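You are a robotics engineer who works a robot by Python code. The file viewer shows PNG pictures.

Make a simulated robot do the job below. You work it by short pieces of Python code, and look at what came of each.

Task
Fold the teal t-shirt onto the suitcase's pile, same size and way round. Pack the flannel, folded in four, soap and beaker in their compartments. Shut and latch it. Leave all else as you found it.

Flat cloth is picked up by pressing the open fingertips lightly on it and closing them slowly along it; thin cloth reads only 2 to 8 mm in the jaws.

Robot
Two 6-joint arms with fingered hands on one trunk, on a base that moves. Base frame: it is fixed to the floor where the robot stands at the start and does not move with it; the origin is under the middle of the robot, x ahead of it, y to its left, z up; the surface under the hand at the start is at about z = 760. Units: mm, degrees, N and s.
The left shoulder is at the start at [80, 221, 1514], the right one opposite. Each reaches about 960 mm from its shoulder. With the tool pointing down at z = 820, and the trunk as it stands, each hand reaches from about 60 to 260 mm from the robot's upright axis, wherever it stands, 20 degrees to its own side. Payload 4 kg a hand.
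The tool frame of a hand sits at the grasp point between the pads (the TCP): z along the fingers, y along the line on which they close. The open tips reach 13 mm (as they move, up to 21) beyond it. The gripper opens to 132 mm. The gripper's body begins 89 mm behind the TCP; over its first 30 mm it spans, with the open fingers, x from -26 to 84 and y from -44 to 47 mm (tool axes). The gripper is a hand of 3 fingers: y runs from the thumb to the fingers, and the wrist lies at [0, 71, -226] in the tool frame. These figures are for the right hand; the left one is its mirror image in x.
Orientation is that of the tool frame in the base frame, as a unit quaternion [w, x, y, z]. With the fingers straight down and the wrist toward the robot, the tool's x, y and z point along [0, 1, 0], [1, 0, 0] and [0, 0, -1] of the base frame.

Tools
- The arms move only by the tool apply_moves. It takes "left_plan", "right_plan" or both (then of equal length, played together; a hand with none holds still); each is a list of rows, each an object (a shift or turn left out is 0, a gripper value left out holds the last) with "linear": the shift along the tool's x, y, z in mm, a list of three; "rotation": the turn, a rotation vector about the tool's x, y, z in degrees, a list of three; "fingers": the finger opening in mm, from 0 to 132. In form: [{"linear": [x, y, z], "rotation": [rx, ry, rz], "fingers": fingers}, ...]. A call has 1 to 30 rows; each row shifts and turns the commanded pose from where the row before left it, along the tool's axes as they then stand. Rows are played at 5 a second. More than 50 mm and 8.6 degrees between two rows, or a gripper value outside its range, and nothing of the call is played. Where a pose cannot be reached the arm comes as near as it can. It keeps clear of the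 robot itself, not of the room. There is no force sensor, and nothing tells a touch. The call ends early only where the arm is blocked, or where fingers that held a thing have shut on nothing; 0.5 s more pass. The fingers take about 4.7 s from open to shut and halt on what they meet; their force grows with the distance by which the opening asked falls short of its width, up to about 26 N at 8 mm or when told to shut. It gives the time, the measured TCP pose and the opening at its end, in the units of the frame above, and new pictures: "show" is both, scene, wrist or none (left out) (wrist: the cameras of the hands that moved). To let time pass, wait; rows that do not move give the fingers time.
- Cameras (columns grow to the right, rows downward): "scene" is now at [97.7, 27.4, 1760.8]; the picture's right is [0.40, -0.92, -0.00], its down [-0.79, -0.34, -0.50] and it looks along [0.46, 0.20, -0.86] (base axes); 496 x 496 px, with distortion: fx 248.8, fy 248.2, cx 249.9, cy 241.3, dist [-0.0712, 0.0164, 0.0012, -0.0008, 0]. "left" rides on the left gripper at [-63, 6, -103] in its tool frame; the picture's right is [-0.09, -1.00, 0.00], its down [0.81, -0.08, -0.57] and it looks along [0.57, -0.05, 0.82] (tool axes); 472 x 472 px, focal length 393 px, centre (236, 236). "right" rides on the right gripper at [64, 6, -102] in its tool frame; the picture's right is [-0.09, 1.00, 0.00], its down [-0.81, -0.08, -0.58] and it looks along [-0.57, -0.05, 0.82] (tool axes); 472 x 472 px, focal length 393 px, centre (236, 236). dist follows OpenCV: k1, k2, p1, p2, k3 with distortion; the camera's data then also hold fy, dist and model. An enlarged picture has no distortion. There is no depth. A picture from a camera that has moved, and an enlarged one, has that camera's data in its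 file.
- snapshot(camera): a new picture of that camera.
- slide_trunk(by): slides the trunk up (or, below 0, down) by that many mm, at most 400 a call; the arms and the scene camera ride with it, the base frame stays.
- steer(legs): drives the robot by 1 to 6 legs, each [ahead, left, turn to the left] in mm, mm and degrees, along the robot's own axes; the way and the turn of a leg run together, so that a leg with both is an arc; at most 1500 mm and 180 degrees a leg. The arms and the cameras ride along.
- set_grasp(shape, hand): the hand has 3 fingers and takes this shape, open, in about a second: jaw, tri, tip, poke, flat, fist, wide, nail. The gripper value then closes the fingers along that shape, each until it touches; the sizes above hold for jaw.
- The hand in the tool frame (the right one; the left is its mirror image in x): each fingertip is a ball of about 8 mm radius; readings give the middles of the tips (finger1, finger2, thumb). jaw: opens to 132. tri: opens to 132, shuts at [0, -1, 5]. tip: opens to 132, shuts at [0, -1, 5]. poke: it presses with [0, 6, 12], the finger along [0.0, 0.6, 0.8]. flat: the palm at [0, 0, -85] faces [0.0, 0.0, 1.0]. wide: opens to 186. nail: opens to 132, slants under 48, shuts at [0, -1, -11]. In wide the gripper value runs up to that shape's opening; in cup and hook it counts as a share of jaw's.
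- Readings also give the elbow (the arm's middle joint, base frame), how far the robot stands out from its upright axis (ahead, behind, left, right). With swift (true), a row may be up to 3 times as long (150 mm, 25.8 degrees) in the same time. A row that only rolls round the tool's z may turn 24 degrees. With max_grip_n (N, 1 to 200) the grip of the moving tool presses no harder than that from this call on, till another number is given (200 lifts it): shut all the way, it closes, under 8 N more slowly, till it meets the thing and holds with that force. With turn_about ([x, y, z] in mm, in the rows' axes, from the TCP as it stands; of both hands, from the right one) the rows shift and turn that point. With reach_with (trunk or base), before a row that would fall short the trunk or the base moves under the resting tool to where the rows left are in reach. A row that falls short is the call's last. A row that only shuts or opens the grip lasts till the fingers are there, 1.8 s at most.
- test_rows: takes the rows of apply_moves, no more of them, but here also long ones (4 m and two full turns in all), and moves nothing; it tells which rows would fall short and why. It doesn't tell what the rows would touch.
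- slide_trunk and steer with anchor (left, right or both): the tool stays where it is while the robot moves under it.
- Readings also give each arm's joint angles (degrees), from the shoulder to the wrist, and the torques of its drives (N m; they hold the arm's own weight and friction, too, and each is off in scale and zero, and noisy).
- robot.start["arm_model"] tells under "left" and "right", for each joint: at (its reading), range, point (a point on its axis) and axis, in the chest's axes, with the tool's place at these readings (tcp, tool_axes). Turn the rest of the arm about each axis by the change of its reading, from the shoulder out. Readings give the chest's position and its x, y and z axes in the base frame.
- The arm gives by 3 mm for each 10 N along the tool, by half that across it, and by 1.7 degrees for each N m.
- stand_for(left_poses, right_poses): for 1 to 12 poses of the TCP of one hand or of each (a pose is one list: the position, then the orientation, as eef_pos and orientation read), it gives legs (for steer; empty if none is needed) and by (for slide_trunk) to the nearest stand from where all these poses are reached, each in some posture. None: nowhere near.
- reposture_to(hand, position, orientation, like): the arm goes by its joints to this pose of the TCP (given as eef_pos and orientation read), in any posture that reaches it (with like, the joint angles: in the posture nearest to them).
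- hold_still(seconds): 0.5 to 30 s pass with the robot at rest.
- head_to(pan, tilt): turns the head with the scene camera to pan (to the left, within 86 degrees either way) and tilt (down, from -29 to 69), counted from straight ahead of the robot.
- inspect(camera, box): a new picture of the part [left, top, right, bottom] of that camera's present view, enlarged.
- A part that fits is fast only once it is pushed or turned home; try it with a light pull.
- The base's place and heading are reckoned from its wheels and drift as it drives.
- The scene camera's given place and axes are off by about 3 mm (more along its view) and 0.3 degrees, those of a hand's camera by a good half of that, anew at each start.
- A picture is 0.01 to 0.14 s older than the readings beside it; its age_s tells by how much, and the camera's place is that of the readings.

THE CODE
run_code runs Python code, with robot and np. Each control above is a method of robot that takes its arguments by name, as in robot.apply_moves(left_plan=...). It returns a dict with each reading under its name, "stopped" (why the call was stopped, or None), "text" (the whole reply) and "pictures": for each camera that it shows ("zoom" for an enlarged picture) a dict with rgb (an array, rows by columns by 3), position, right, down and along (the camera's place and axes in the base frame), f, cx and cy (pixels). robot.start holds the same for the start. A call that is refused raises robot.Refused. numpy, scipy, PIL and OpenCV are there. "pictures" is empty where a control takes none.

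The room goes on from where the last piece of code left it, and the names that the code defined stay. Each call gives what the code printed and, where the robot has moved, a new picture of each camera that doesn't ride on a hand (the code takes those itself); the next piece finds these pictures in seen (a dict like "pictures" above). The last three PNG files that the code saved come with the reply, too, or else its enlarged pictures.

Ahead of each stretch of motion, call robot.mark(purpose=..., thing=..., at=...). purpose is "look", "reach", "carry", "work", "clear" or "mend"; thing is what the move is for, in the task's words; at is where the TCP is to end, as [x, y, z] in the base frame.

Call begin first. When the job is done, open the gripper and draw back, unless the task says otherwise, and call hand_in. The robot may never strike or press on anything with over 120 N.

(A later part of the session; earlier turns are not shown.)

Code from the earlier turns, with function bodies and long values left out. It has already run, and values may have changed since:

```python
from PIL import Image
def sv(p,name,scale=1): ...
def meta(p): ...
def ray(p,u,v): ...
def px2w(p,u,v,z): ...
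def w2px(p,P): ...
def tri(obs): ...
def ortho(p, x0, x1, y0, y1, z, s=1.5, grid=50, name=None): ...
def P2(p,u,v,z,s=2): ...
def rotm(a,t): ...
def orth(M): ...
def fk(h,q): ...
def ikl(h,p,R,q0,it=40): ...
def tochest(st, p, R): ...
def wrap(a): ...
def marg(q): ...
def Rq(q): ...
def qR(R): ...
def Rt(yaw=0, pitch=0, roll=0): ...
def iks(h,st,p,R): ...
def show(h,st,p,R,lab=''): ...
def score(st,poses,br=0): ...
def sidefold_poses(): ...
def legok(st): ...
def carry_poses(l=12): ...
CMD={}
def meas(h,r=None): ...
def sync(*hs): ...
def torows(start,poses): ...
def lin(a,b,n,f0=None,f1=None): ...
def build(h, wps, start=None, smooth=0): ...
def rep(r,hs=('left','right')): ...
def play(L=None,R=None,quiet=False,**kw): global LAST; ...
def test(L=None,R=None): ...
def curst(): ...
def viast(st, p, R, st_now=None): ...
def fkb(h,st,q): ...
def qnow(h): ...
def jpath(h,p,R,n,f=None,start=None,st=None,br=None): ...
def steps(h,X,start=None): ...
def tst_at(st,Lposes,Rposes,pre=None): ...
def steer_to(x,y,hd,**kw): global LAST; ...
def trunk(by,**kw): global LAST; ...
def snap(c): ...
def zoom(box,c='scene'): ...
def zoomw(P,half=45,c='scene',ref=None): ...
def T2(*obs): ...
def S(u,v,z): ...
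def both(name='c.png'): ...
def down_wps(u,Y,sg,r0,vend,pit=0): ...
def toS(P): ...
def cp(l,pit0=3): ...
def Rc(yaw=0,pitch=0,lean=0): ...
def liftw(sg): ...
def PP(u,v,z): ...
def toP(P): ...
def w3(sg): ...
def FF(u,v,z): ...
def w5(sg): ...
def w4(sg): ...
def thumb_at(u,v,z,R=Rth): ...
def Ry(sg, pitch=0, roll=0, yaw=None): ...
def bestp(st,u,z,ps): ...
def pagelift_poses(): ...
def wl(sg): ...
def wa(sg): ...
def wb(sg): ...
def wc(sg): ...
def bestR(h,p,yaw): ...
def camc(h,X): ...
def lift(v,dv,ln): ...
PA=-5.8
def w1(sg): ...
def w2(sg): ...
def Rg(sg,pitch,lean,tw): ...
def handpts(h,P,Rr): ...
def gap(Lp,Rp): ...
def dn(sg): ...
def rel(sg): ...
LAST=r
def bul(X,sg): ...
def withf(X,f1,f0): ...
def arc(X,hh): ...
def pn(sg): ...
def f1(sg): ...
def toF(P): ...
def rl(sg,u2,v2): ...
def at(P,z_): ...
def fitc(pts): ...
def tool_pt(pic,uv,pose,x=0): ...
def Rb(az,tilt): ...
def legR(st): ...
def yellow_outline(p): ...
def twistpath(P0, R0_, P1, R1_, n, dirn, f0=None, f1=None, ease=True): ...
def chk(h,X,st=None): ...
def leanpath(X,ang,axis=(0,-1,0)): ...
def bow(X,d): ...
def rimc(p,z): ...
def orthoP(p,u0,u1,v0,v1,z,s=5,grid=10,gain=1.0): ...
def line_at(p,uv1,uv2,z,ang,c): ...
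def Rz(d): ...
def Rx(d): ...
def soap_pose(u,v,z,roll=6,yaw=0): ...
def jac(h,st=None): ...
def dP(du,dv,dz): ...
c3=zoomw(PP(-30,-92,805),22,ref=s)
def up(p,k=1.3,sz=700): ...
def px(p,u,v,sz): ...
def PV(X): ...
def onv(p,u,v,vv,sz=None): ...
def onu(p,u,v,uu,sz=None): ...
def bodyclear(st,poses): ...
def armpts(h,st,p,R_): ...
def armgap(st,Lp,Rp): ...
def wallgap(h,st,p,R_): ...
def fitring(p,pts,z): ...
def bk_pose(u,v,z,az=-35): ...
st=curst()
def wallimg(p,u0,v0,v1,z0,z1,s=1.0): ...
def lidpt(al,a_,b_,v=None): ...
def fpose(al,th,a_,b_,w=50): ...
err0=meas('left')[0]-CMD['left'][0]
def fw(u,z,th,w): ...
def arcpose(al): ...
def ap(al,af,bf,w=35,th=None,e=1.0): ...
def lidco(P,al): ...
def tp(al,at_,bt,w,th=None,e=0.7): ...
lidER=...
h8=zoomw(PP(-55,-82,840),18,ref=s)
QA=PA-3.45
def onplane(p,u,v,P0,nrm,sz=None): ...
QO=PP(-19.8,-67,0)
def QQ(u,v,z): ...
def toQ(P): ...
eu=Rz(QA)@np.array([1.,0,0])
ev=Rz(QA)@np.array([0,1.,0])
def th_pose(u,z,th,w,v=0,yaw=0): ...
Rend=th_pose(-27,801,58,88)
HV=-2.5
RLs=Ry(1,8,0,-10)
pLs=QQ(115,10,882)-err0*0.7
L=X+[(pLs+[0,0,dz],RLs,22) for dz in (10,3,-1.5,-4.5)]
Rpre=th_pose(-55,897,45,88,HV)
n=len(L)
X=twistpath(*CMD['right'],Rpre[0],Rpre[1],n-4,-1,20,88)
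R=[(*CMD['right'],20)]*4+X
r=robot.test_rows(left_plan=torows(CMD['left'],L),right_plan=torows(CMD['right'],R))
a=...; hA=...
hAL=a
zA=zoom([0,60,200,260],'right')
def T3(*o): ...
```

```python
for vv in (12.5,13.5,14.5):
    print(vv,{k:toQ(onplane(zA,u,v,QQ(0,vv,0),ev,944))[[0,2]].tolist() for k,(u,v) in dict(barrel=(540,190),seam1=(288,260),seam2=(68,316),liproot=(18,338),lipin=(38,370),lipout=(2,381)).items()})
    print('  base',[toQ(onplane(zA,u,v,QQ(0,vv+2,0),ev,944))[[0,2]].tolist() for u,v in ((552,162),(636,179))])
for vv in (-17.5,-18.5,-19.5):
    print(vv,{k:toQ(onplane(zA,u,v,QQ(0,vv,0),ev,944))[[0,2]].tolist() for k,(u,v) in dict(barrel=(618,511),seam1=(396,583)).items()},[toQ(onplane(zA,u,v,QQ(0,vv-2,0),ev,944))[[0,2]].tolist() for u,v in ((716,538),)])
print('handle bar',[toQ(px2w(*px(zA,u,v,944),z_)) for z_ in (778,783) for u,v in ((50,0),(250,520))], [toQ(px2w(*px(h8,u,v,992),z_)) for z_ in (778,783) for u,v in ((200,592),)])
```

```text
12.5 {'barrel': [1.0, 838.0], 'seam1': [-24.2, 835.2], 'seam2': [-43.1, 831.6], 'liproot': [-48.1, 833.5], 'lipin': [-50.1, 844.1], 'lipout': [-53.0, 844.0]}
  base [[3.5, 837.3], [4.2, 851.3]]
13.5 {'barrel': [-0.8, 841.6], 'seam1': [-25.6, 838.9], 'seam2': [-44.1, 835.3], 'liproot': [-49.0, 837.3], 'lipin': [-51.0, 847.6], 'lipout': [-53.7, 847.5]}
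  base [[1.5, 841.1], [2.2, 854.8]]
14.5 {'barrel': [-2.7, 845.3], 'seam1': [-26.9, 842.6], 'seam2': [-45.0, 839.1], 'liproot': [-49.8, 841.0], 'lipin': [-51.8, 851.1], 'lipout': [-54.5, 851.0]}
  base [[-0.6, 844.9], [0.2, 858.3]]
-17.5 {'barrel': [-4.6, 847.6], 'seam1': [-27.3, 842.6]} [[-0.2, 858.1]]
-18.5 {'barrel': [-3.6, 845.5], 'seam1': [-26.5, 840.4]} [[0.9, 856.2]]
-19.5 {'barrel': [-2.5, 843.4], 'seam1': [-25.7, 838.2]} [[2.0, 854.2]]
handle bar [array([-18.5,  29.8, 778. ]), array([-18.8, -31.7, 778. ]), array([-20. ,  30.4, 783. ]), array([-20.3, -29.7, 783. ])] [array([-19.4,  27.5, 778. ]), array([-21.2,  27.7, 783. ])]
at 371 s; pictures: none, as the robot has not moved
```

```python
errR=meas('right')[0]-CMD['right'][0];tq0=np.array(LAST['right_joint torques'])
HV=-1.8
def hp(be,extra=0,r_=47.5,h_=21,w=98):
    s_,c_=np.sin(np.radians(be)),np.cos(np.radians(be))
    th=np.interp(-be,[0,90],[47,58]);p_,R_,f_=th_pose(-3.5-r_*c_+(h_-extra)*s_,845+r_*s_+(h_-extra)*c_,th,w,HV)
    return p_-errR,R_,f_
R=[th_pose(-54,884,46,93,HV),th_pose(-53.3,872,47,98,HV),th_pose(-53,863,47.5,98,HV)]+[hp(be) for be in (-12,-21,-31,-41,-51,-61,-70,-78,-84,-88,-90)]
print(steps('right',R),chk('right',R),[armgap(st,CMD['left'],r_) for r_ in R])
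r=robot.test_rows(right_plan=torows(CMD['right'],R));print(r['text'][:400])
if 'every row is in reach' in r['text']:
    robot.mark(purpose='work',thing='suitcase latch',at=[float(v) for v in R[-1][0]])
    play(R=R);rep(LAST,['left'])
    a,b=both('c.png');hB=b
    zB=zoom([0,110,200,310],'right');Image.fromarray(up(zB,1.8,944)).save('z.png')
    pm,Rm=meas('right');print([toQ(pm+Rm@np.array(t)) for t in LAST['right_fingertips']],toQ(b['position']))
```

```text
(np.float64(10.8), np.float64(1.2)) [29, 32, 34, 37, 39, 42, 45, 48, 51, 53, 54, 54, 54, 55] [56, 58, 60, 64, 68, 73, 78, 83, 88, 91, 87, 84, 81, 80]
every row is in reach
right fingertips at the last pose, as now bent (base frame): [[867.0, -357.0, 889.0], [864.0, -381.0, 890.0], [809.0, -360.0, 802.0]]
t 374.5 stopped None base [375.4, -211.0, -9.1] chest [373.8, -210.4, 1543.7]
  right [ 832.  -363.7  849.6] err [-2.8 -0.1  2.1] [-0.3  0.1 -0.1] w 97.1 tips [[12.5, 57.2, 5.1], [-11.6, 56.4, 4.8], [-0.7, -58.1, 4.0]] q [-30.7, -10.8, 0.0, 83.2, -11.1, -57.4, 35.7] tq [0.14, 5.91, -0.16, 8.95, -0.53, 0.62, 0.23]
t 374.5 stopped None base [375.4, -211.0, -9.1] chest [373.8, -210.4, 1543.7]
  left [ 946.6 -369.3  890.3] err [-1.3  0.7 13.8] [0.6 0.  0. ] w 22.8 tips [[-12.0, 19.4, 6.0], [11.4, 19.1, 4.8], [0.2, -20.8, 4.4]] q [-24.4, 26.6, 0.0, 50.8, 38.9, -59.5, 95.7] tq [-0.26, 4.78, -0.86, -0.8, 0.19, 0.39, -0.32]
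[array([ 35.6,   9.7, 895.3]), array([ 34.9, -14.4, 894.9]), array([-26.5,  -3.8, 798.2])] [-81.   60.4 908. ]
at 374 s; pictures: scene, c.png, z.png
```

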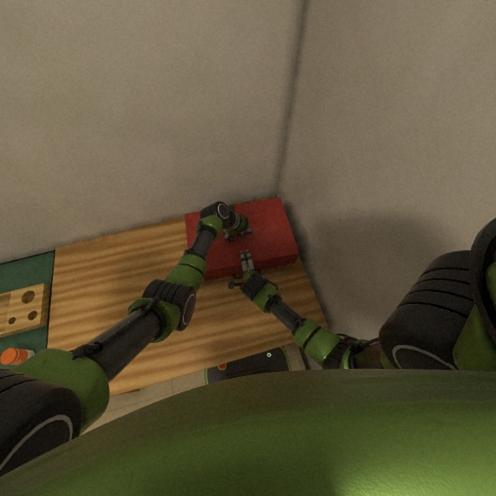

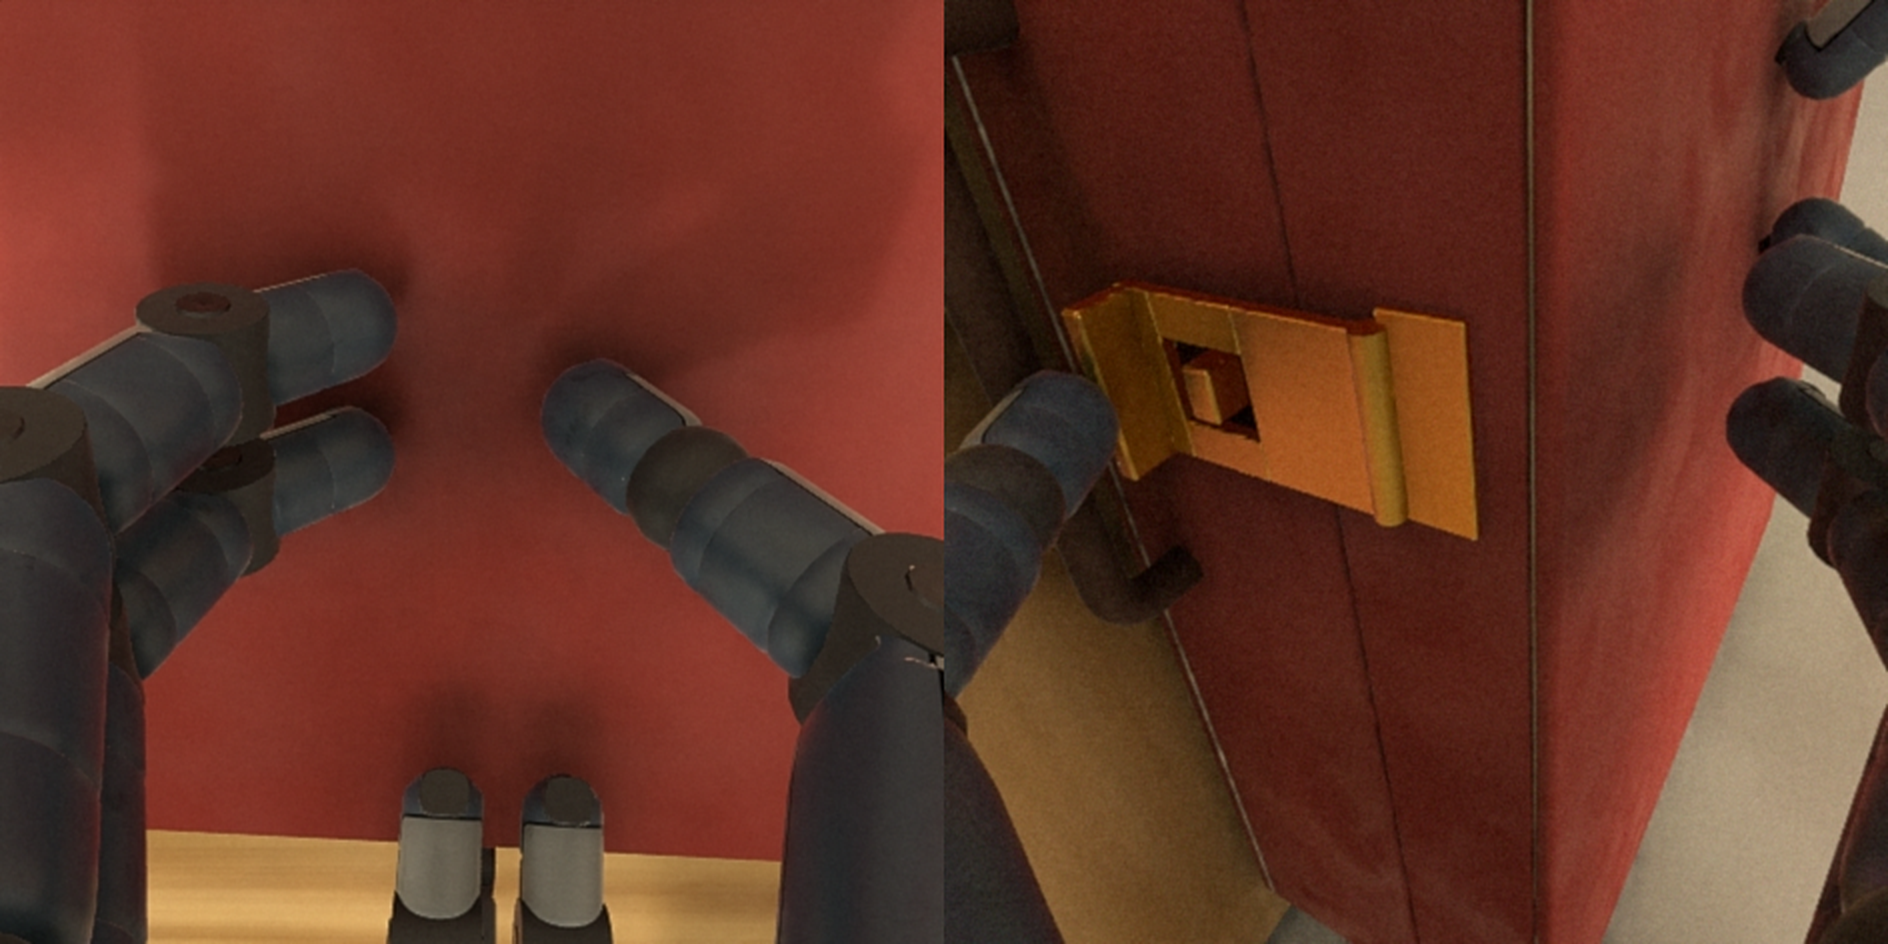

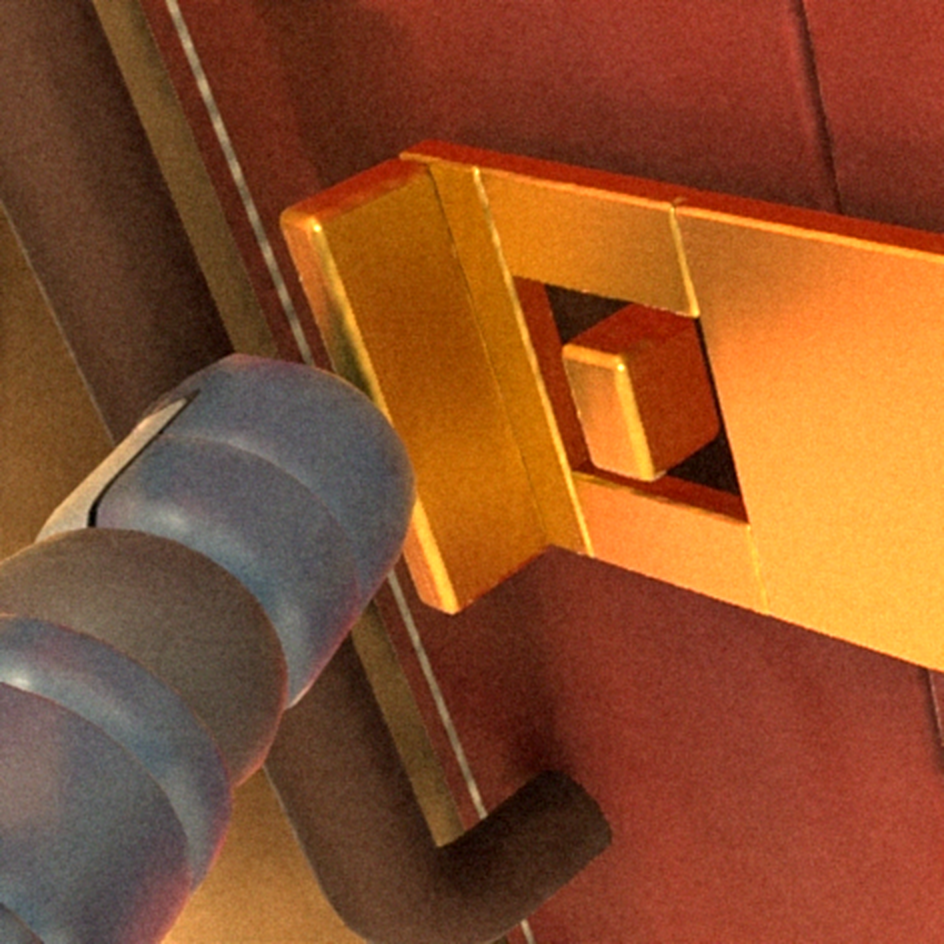

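```python
def hasp_angle(p,A,B,sz=944):
    a_=toQ(onplane(p,*A,QQ(0,14.3,0),ev,sz));b_=toQ(onplane(p,*B,QQ(0,14.3,0),ev,sz));return a_,b_,round(np.degrees(np.arctan2(a_[0]-b_[0],a_[2]-b_[2])),1)
print('left edge',hasp_angle(zB,(940,257),(476,168)))
print('base plate',[toQ(onplane(hB,u-944,v,QQ(0,16.3,0),ev)) for u,v in ((1377,312),(1465,322))])
p1,R1_=CMD['right']
R=[(p1+eu*d+np.array([0,0,-0.3]),R1_,98) for d in (1.5,3,4.5,5)]
robot.mark(purpose='work',thing='suitcase latch',at=[float(v) for v in R[-1][0]])
play(R=R);rep(LAST,['left'])
a,b=both('c.png');hC=b
zC=zoom([0,110,200,310],'right');Image.fromarray(up(zC,1.8,944)).save('z.png')
pm,Rm=meas('right');print([toQ(pm+Rm@np.array(t)) for t in LAST['right_fingertips']],toQ(b['position']))
```

```text
left edge (array([ -2.8,  14.3, 842.3]), array([ -3.1,  14.3, 802.4]), np.float64(0.4))
base plate [array([  0.1,  16.3, 846.4]), array([  1.6,  16.3, 859.5])]
t 375.7 stopped None base [375.4, -211.0, -9.1] chest [372.6, -210.6, 1543.7]
  right [ 833.8 -364.2  849.8] err [-5.9  0.2  2.6] [ 0.1  0.7 -0.1] w 98.2 tips [[12.5, 57.2, 5.1], [-11.6, 56.4, 4.8], [-0.7, -58.1, 4.0]] q [-30.0, -10.4, 0.0, 83.2, -10.0, -58.3, 34.5] tq [1.58, 8.58, -0.22, 9.21, -0.68, 1.2, 0.11]
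t 375.7 stopped None base [375.4, -211.0, -9.1] chest [372.6, -210.6, 1543.7]
  left [ 946.3 -369.9  891.4] err [-1.6  0.1 14.9] [ 0.5 -0.1  0. ] w 21.9 tips [[-12.0, 19.4, 6.0], [12.9, 19.2, 5.6], [0.2, -20.8, 4.4]] q [-24.4, 26.6, 0.0, 50.8, 38.9, -59.4, 95.6] tq [-0.47, 3.23, -0.6, -1.02, -0.18, 0.03, -0.18]
[array([ 38.1,   9.3, 895.1]), array([ 37.3, -14.8, 894.6]), array([-25.3,  -3.8, 798.8])] [-78.4  59.9 909.6]
at 376 s; pictures: scene, c.png, z.png
```

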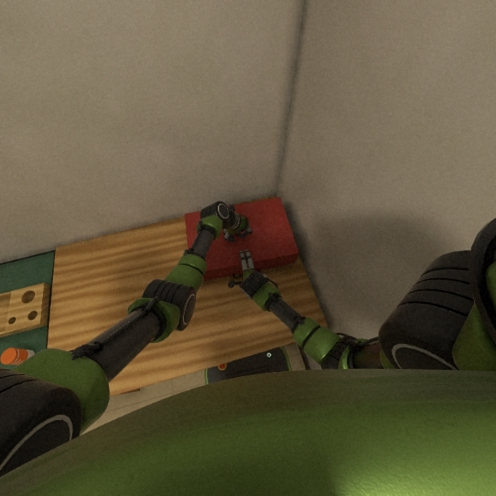

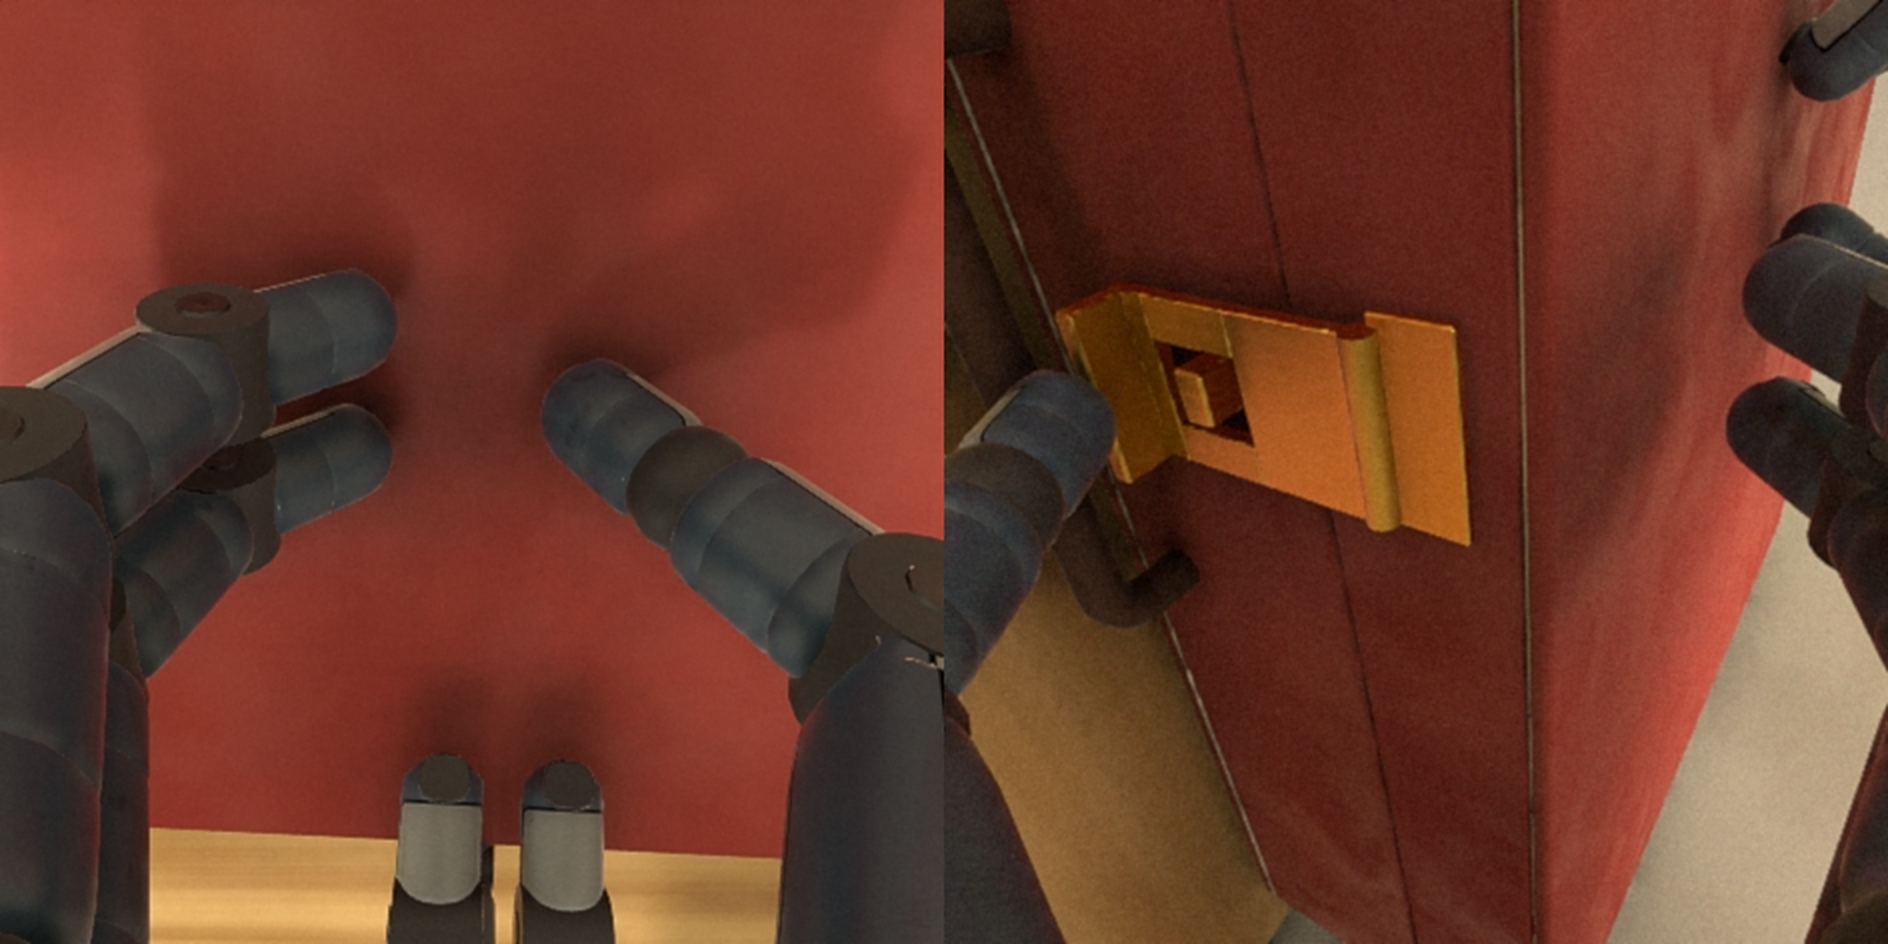

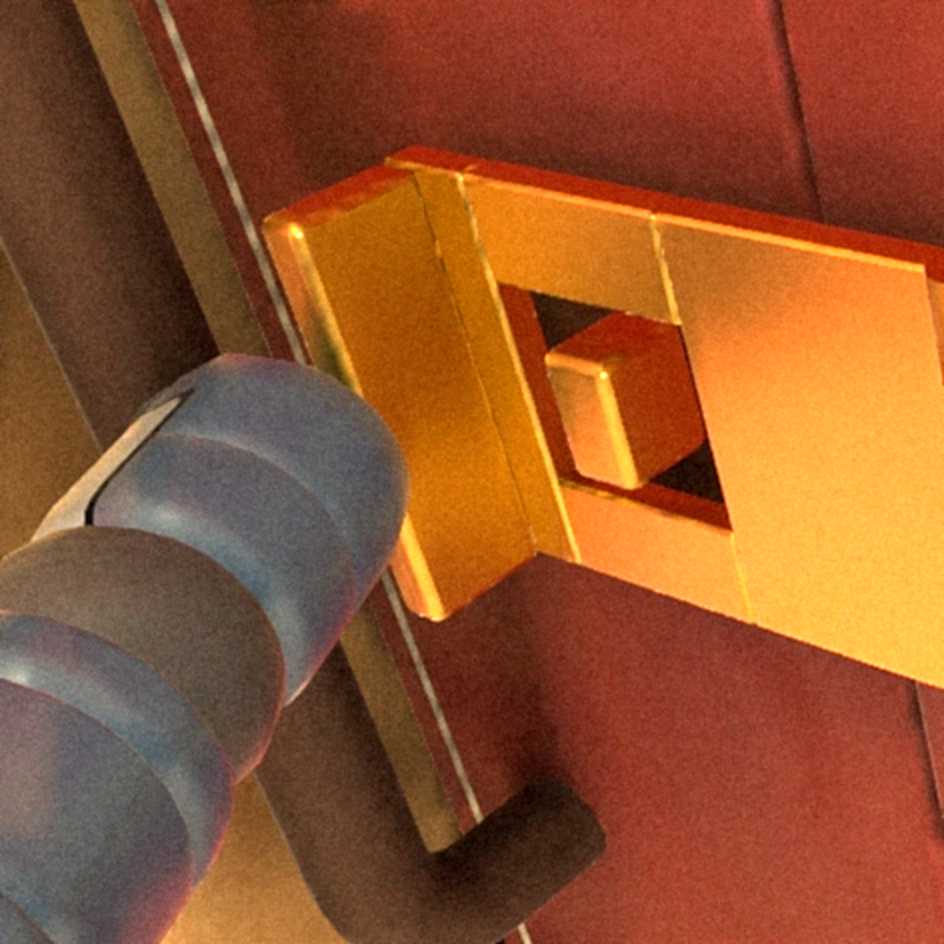

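```python
print('left edge',hasp_angle(zC,(922,266),(461,177)))
p1,R1_=CMD['right']
R=[(p1+eu*d+np.array([0,0,-0.08*d]),R1_,98) for d in (2.5,5,7.5,9)]
play(R=R);rep(LAST,['left'])
a,b=both('c.png');hD=b
zD=zoom([0,110,200,310],'right');Image.fromarray(up(zD,1.8,944)).save('z.png')
pm,Rm=meas('right');print([toQ(pm+Rm@np.array(t)) for t in LAST['right_fingertips']],toQ(b['position']))
```

```text
left edge (array([ -2.9,  14.3, 842.5]), array([ -3.6,  14.3, 802.8]), np.float64(1.0))
t 377.0 stopped None base [375.4, -210.9, -9.1] chest [371.2, -210.2, 1543.7]
  right [ 837.1 -364.8  850.4] err [-11.5   1.1   3.9] [ 0.4  2.  -0. ] w 98.0 tips [[12.5, 57.2, 5.1], [-11.6, 56.4, 4.8], [-0.9, -59.9, 2.6]] q [-29.1, -9.5, 0.0, 83.1, -8.7, -60.0, 32.8] tq [4.07, 12.86, -0.27, 10.56, -2.06, 2.34, 0.18]
t 377.0 stopped None base [375.4, -210.9, -9.1] chest [371.2, -210.2, 1543.7]
  left [ 946.2 -369.9  891.3] err [-1.7  0.1 14.8] [ 0.3 -0.3  0. ] w 22.2 tips [[-12.0, 19.4, 6.0], [12.9, 19.2, 5.6], [0.2, -20.8, 4.4]] q [-24.4, 26.7, 0.0, 50.6, 39.1, -59.2, 95.3] tq [-0.23, 3.02, -0.72, -0.84, 0.07, -0.29, -0.02]
[array([ 42.4,   9.3, 894.9]), array([ 41.7, -14.8, 894.4]), array([-25.2,  -4.1, 799.3])] [-73.7  59.8 912.1]
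at 377 s; pictures: scene, c.png, z.png
```

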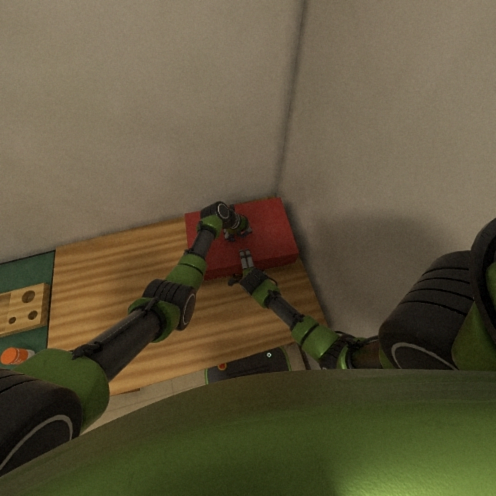

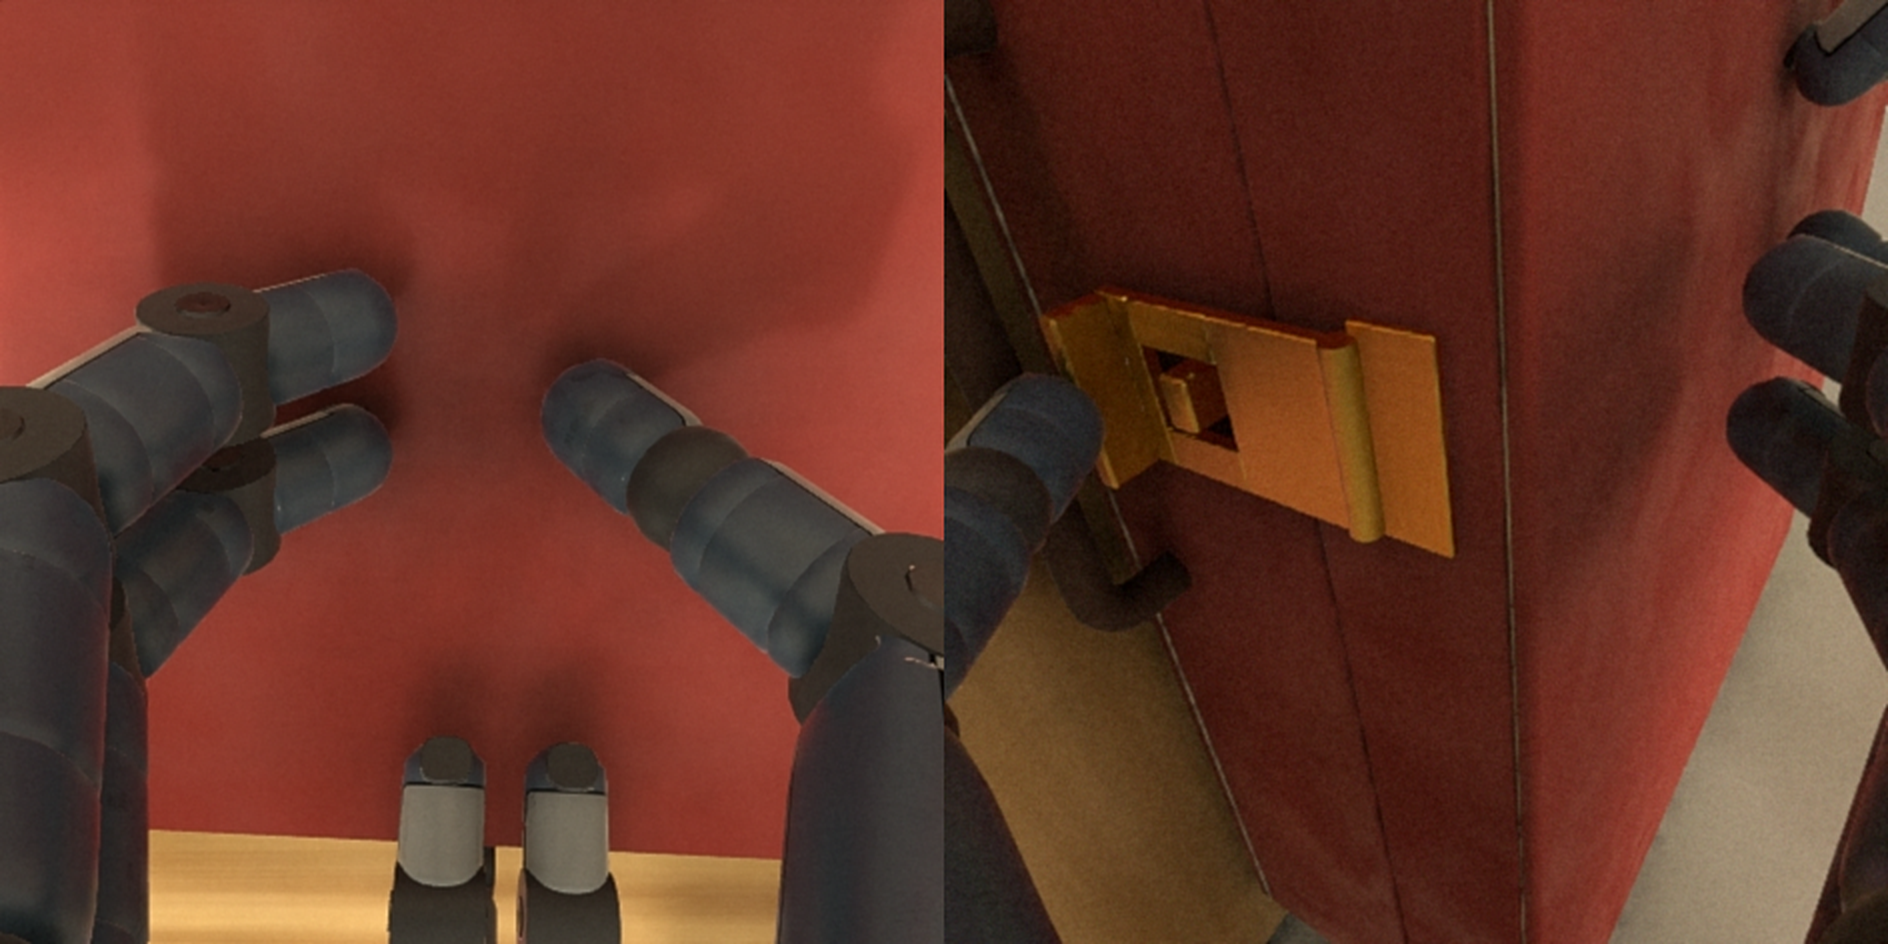

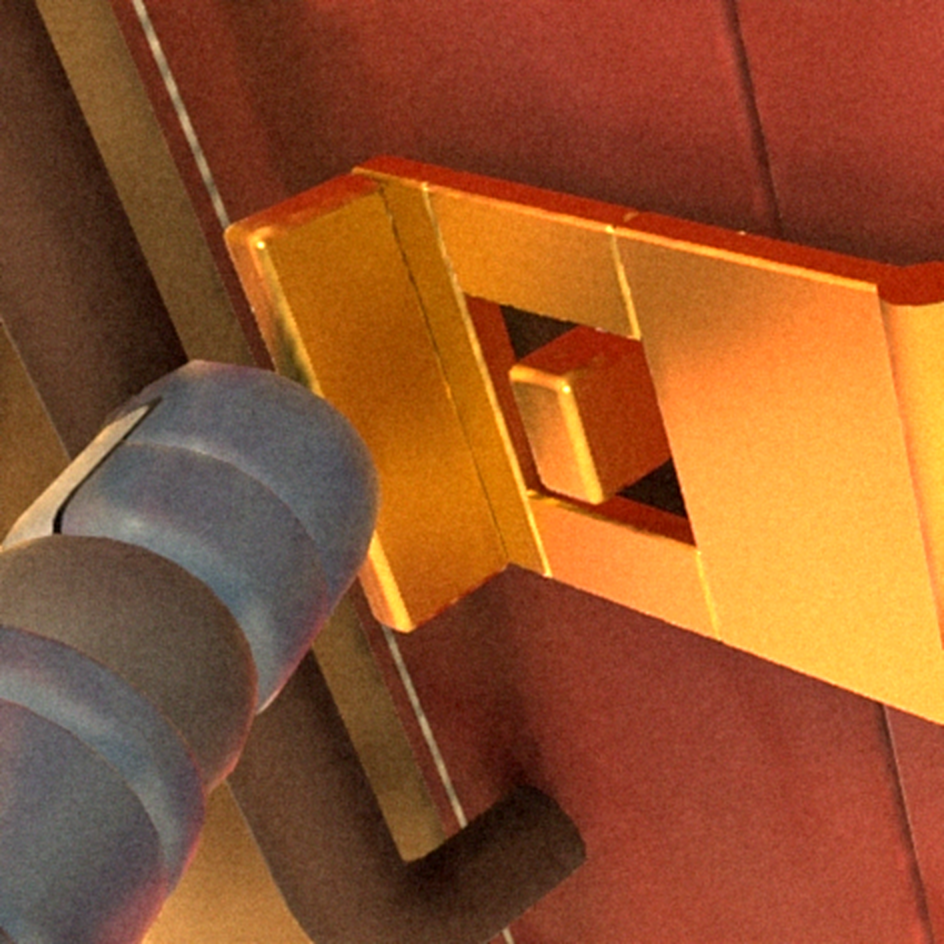

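```python
print('left edge',hasp_angle(zD,(877,288),(425,186)))
p1,R1_=CMD['right'];pl,Rl=CMD['left']
R=[(p1-eu*d+np.array([0,0,dz]),R1_,98) for d,dz in ((6,0.5),(13,1),(20,2),(29,4),(39,8),(48,14),(54,20))]
L=[(pl+np.array([0,0,dz]),Rl,22) for dz in (0,0,2,10,22,38,52)]
robot.mark(purpose='clear',thing='suitcase latch',at=[float(v) for v in R[-1][0]])
play(L,R)
a,b=both('c.png');hE=b
zE=zoomw(QQ(-5,-2,822),90,c='right',ref=b);Image.fromarray(up(zE,1.8,944)).save('z.png')
```

```text
left edge (array([ -3.2,  14.3, 842.7]), array([ -3.5,  14.3, 802.3]), np.float64(0.4))
t 379.8 stopped None base [375.4, -211.0, -9.1] chest [378.7, -212.7, 1543.5]
  left [ 946.4 -369.3  929.7] err [-1.5  0.7  1.2] [-0.1 -0.2 -0.2] w 22.6 tips [[-12.0, 19.4, 6.0], [12.1, 18.4, 5.1], [0.2, -20.8, 4.4]] q [-24.3, 23.2, 0.0, 63.1, 36.8, -66.2, 101.0] tq [0.82, 14.48, -0.76, 7.68, 0.5, 0.16, -0.14]
  right [ 793.4 -357.8  866.9] err [-1.9 -0.6  0.4] [ 0.1 -0.2 -0.1] w 99.2 tips [[12.5, 57.2, 5.1], [-11.6, 56.4, 4.8], [-0.3, -58.4, 5.8]] q [-35.8, -17.2, 0.0, 91.7, -12.3, -60.1, 40.8] tq [-0.97, 2.38, -0.02, 10.5, -0.25, 0.42, 0.22]
at 380 s; pictures: scene, c.png, z.png
```

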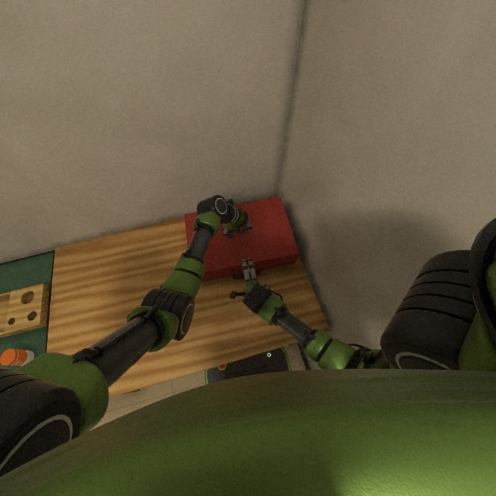

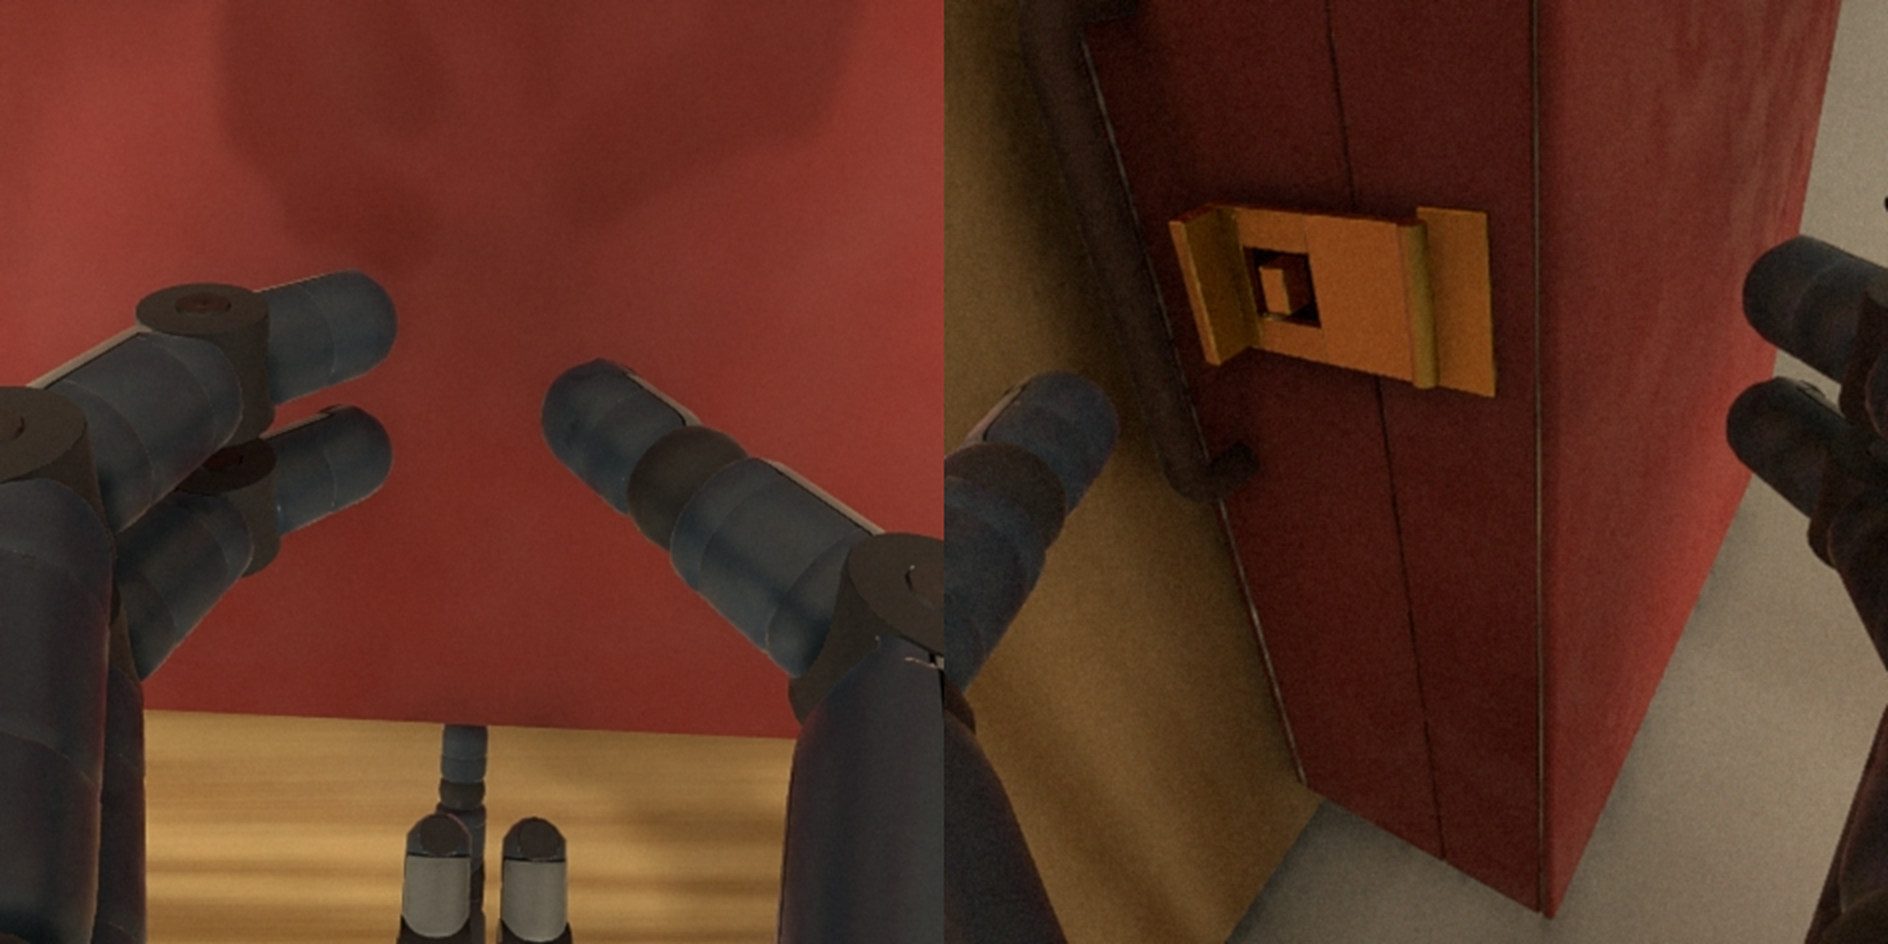

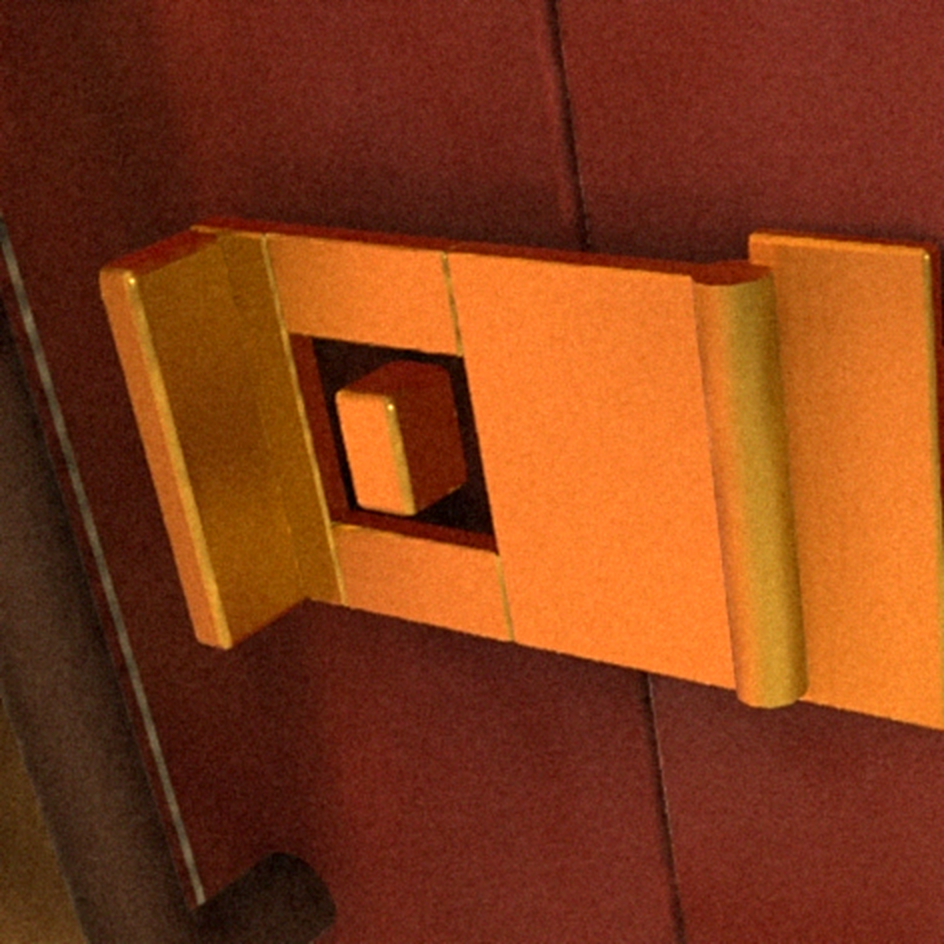

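```python
print('left edge free',hasp_angle(zE,(693,277),(266,236)))
pl,Rl=CMD['left'];pr,Rr=CMD['right']
L=build('left',[(8,QQ(0,210,1010),Ry(1,22,0,-10),70)])
R=build('right',[(8,QQ(-120,-85,960),Rc(QA,52,0),98)])
print(steps('left',L),chk('left',L),steps('right',R),chk('right',R),[armgap(st,l,r_) for l,r_ in zip(L,R)],wallgap('right',st,*R[-1][:2]))
r=robot.test_rows(left_plan=torows(CMD['left'],L),right_plan=torows(CMD['right'],R));print(r['text'][:300])
if 'every row is in reach' in r['text'] and min(armgap(st,l,r_) for l,r_ in zip(L,R))>30:
    robot.mark(purpose='clear',thing='suitcase',at=[float(v) for v in R[-1][0]])
    play(L,R)
    s=snap('scene');sv(s,'s.png',2)
    l9=zoomw(np.array([950,-390,850.]),80,ref=s);sv(l9,'l9.png',2)
    b=snap('right');sv(b,'r.png',2)
```

```text
left edge free (array([ -1.8,  14.3, 842.6]), array([ -2.6,  14.3, 802.7]), np.float64(1.1))
(np.float64(30.7), np.float64(1.8)) [46, 43, 41, 39, 37, 35, 33, 31] (np.float64(18.8), np.float64(0.8)) [46, 44, 41, 38, 35, 31, 28, 25] [114, 131, 137, 150, 169, 188, 205, 226] 35
every row is in reach
left fingertips at the last pose, as now bent (base frame): [[880.0, -136.0, 1010.0], [858.0, -132.0, 1001.0], [861.0, -174.0, 1007.0]]
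right fingertips at the last pose, as now bent (base frame): [[738.0, -419.0, 1003.0], [734.0, -443.0, 1003.0], [666.0, -420.0, 912.0]]
t 382.1 stopped None base [375.5, -211.0, -9.1] chest [377.6, -212.2, 1543.5]
  left [ 863.4 -151.9 1011.1] err [-1.9  1.5  1.1] [-0.4 -0.1 -0.1] w 69.5 tips [[-11.6, 43.1, 5.4], [12.7, 42.1, 5.1], [0.1, -44.0, 4.0]] q [-2.1, -10.8, 0.0, 115.8, 40.3, -83.8, 86.2] tq [0.35, 4.33, -0.68, 7.49, 0.45, 0.14, -0.14]
  right [ 697.8 -425.1  960.9] err [-1.6  0.2  0.9] [-0.2 -0.1 -0.1] w 99.2 tips [[12.5, 57.2, 5.1], [-11.6, 56.4, 4.8], [-0.3, -58.4, 5.8]] q [-24.7, -35.9, 0.0, 121.9, -5.5, -75.0, 25.7] tq [-1.08, -2.55, 0.11, 10.12, -0.15, 0.44, 0.22]
at 382 s; pictures: scene, s.png, l9.png, r.png
```

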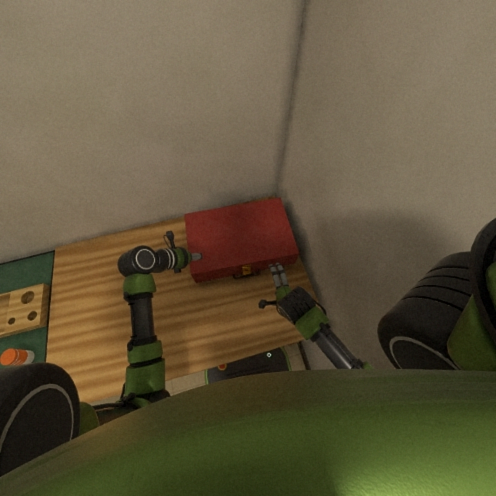

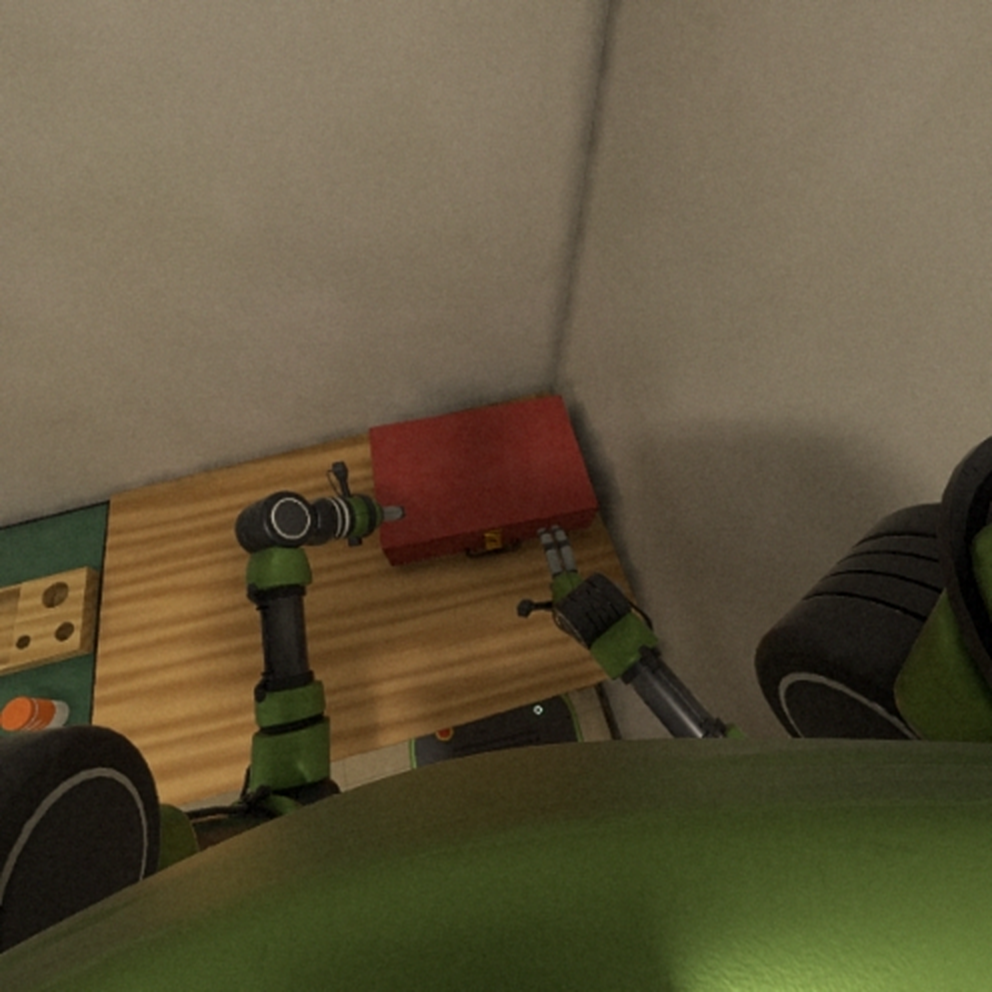

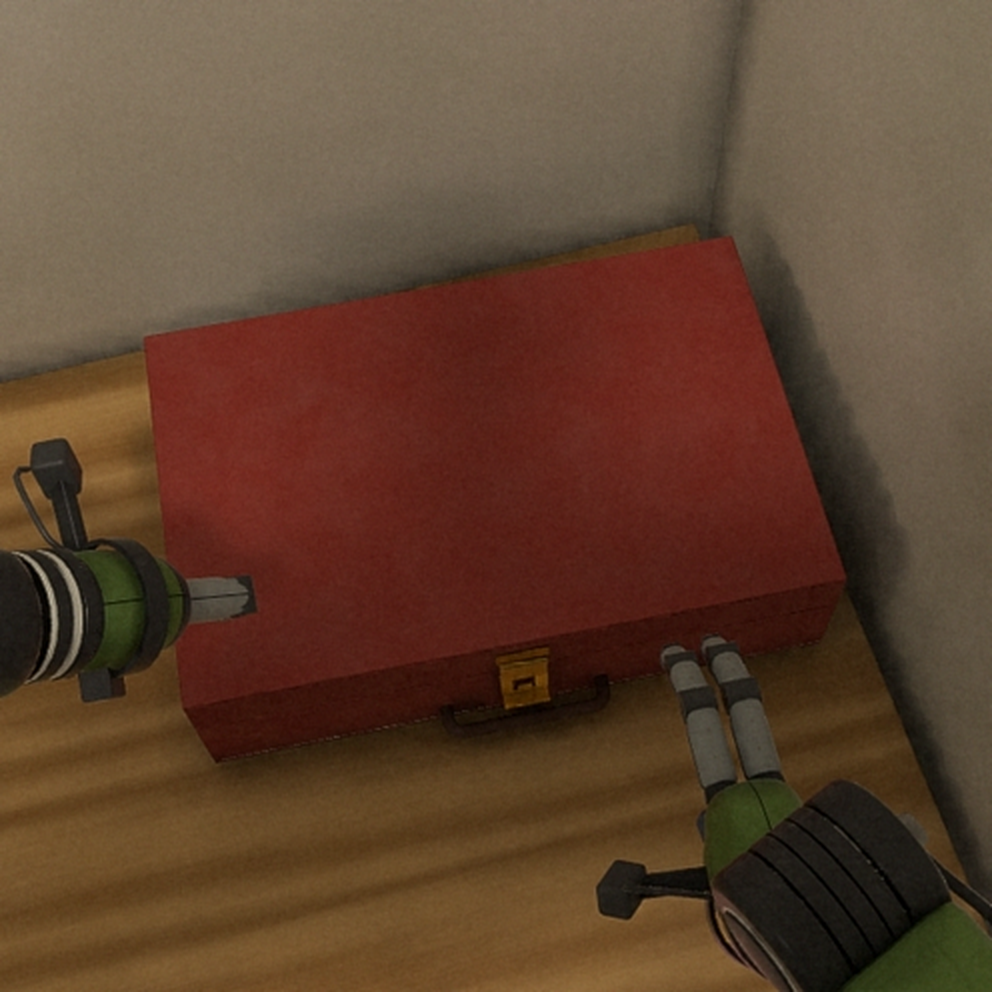

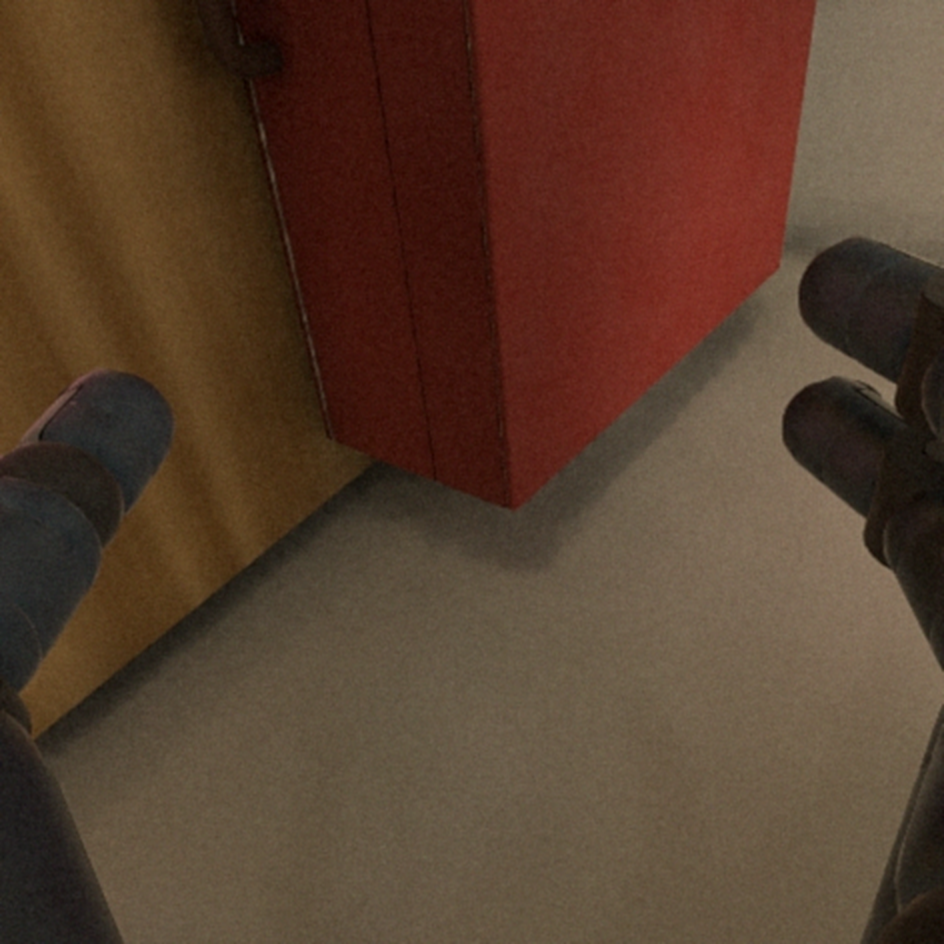

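Request:
hand_in()

```text
Handed in.
```

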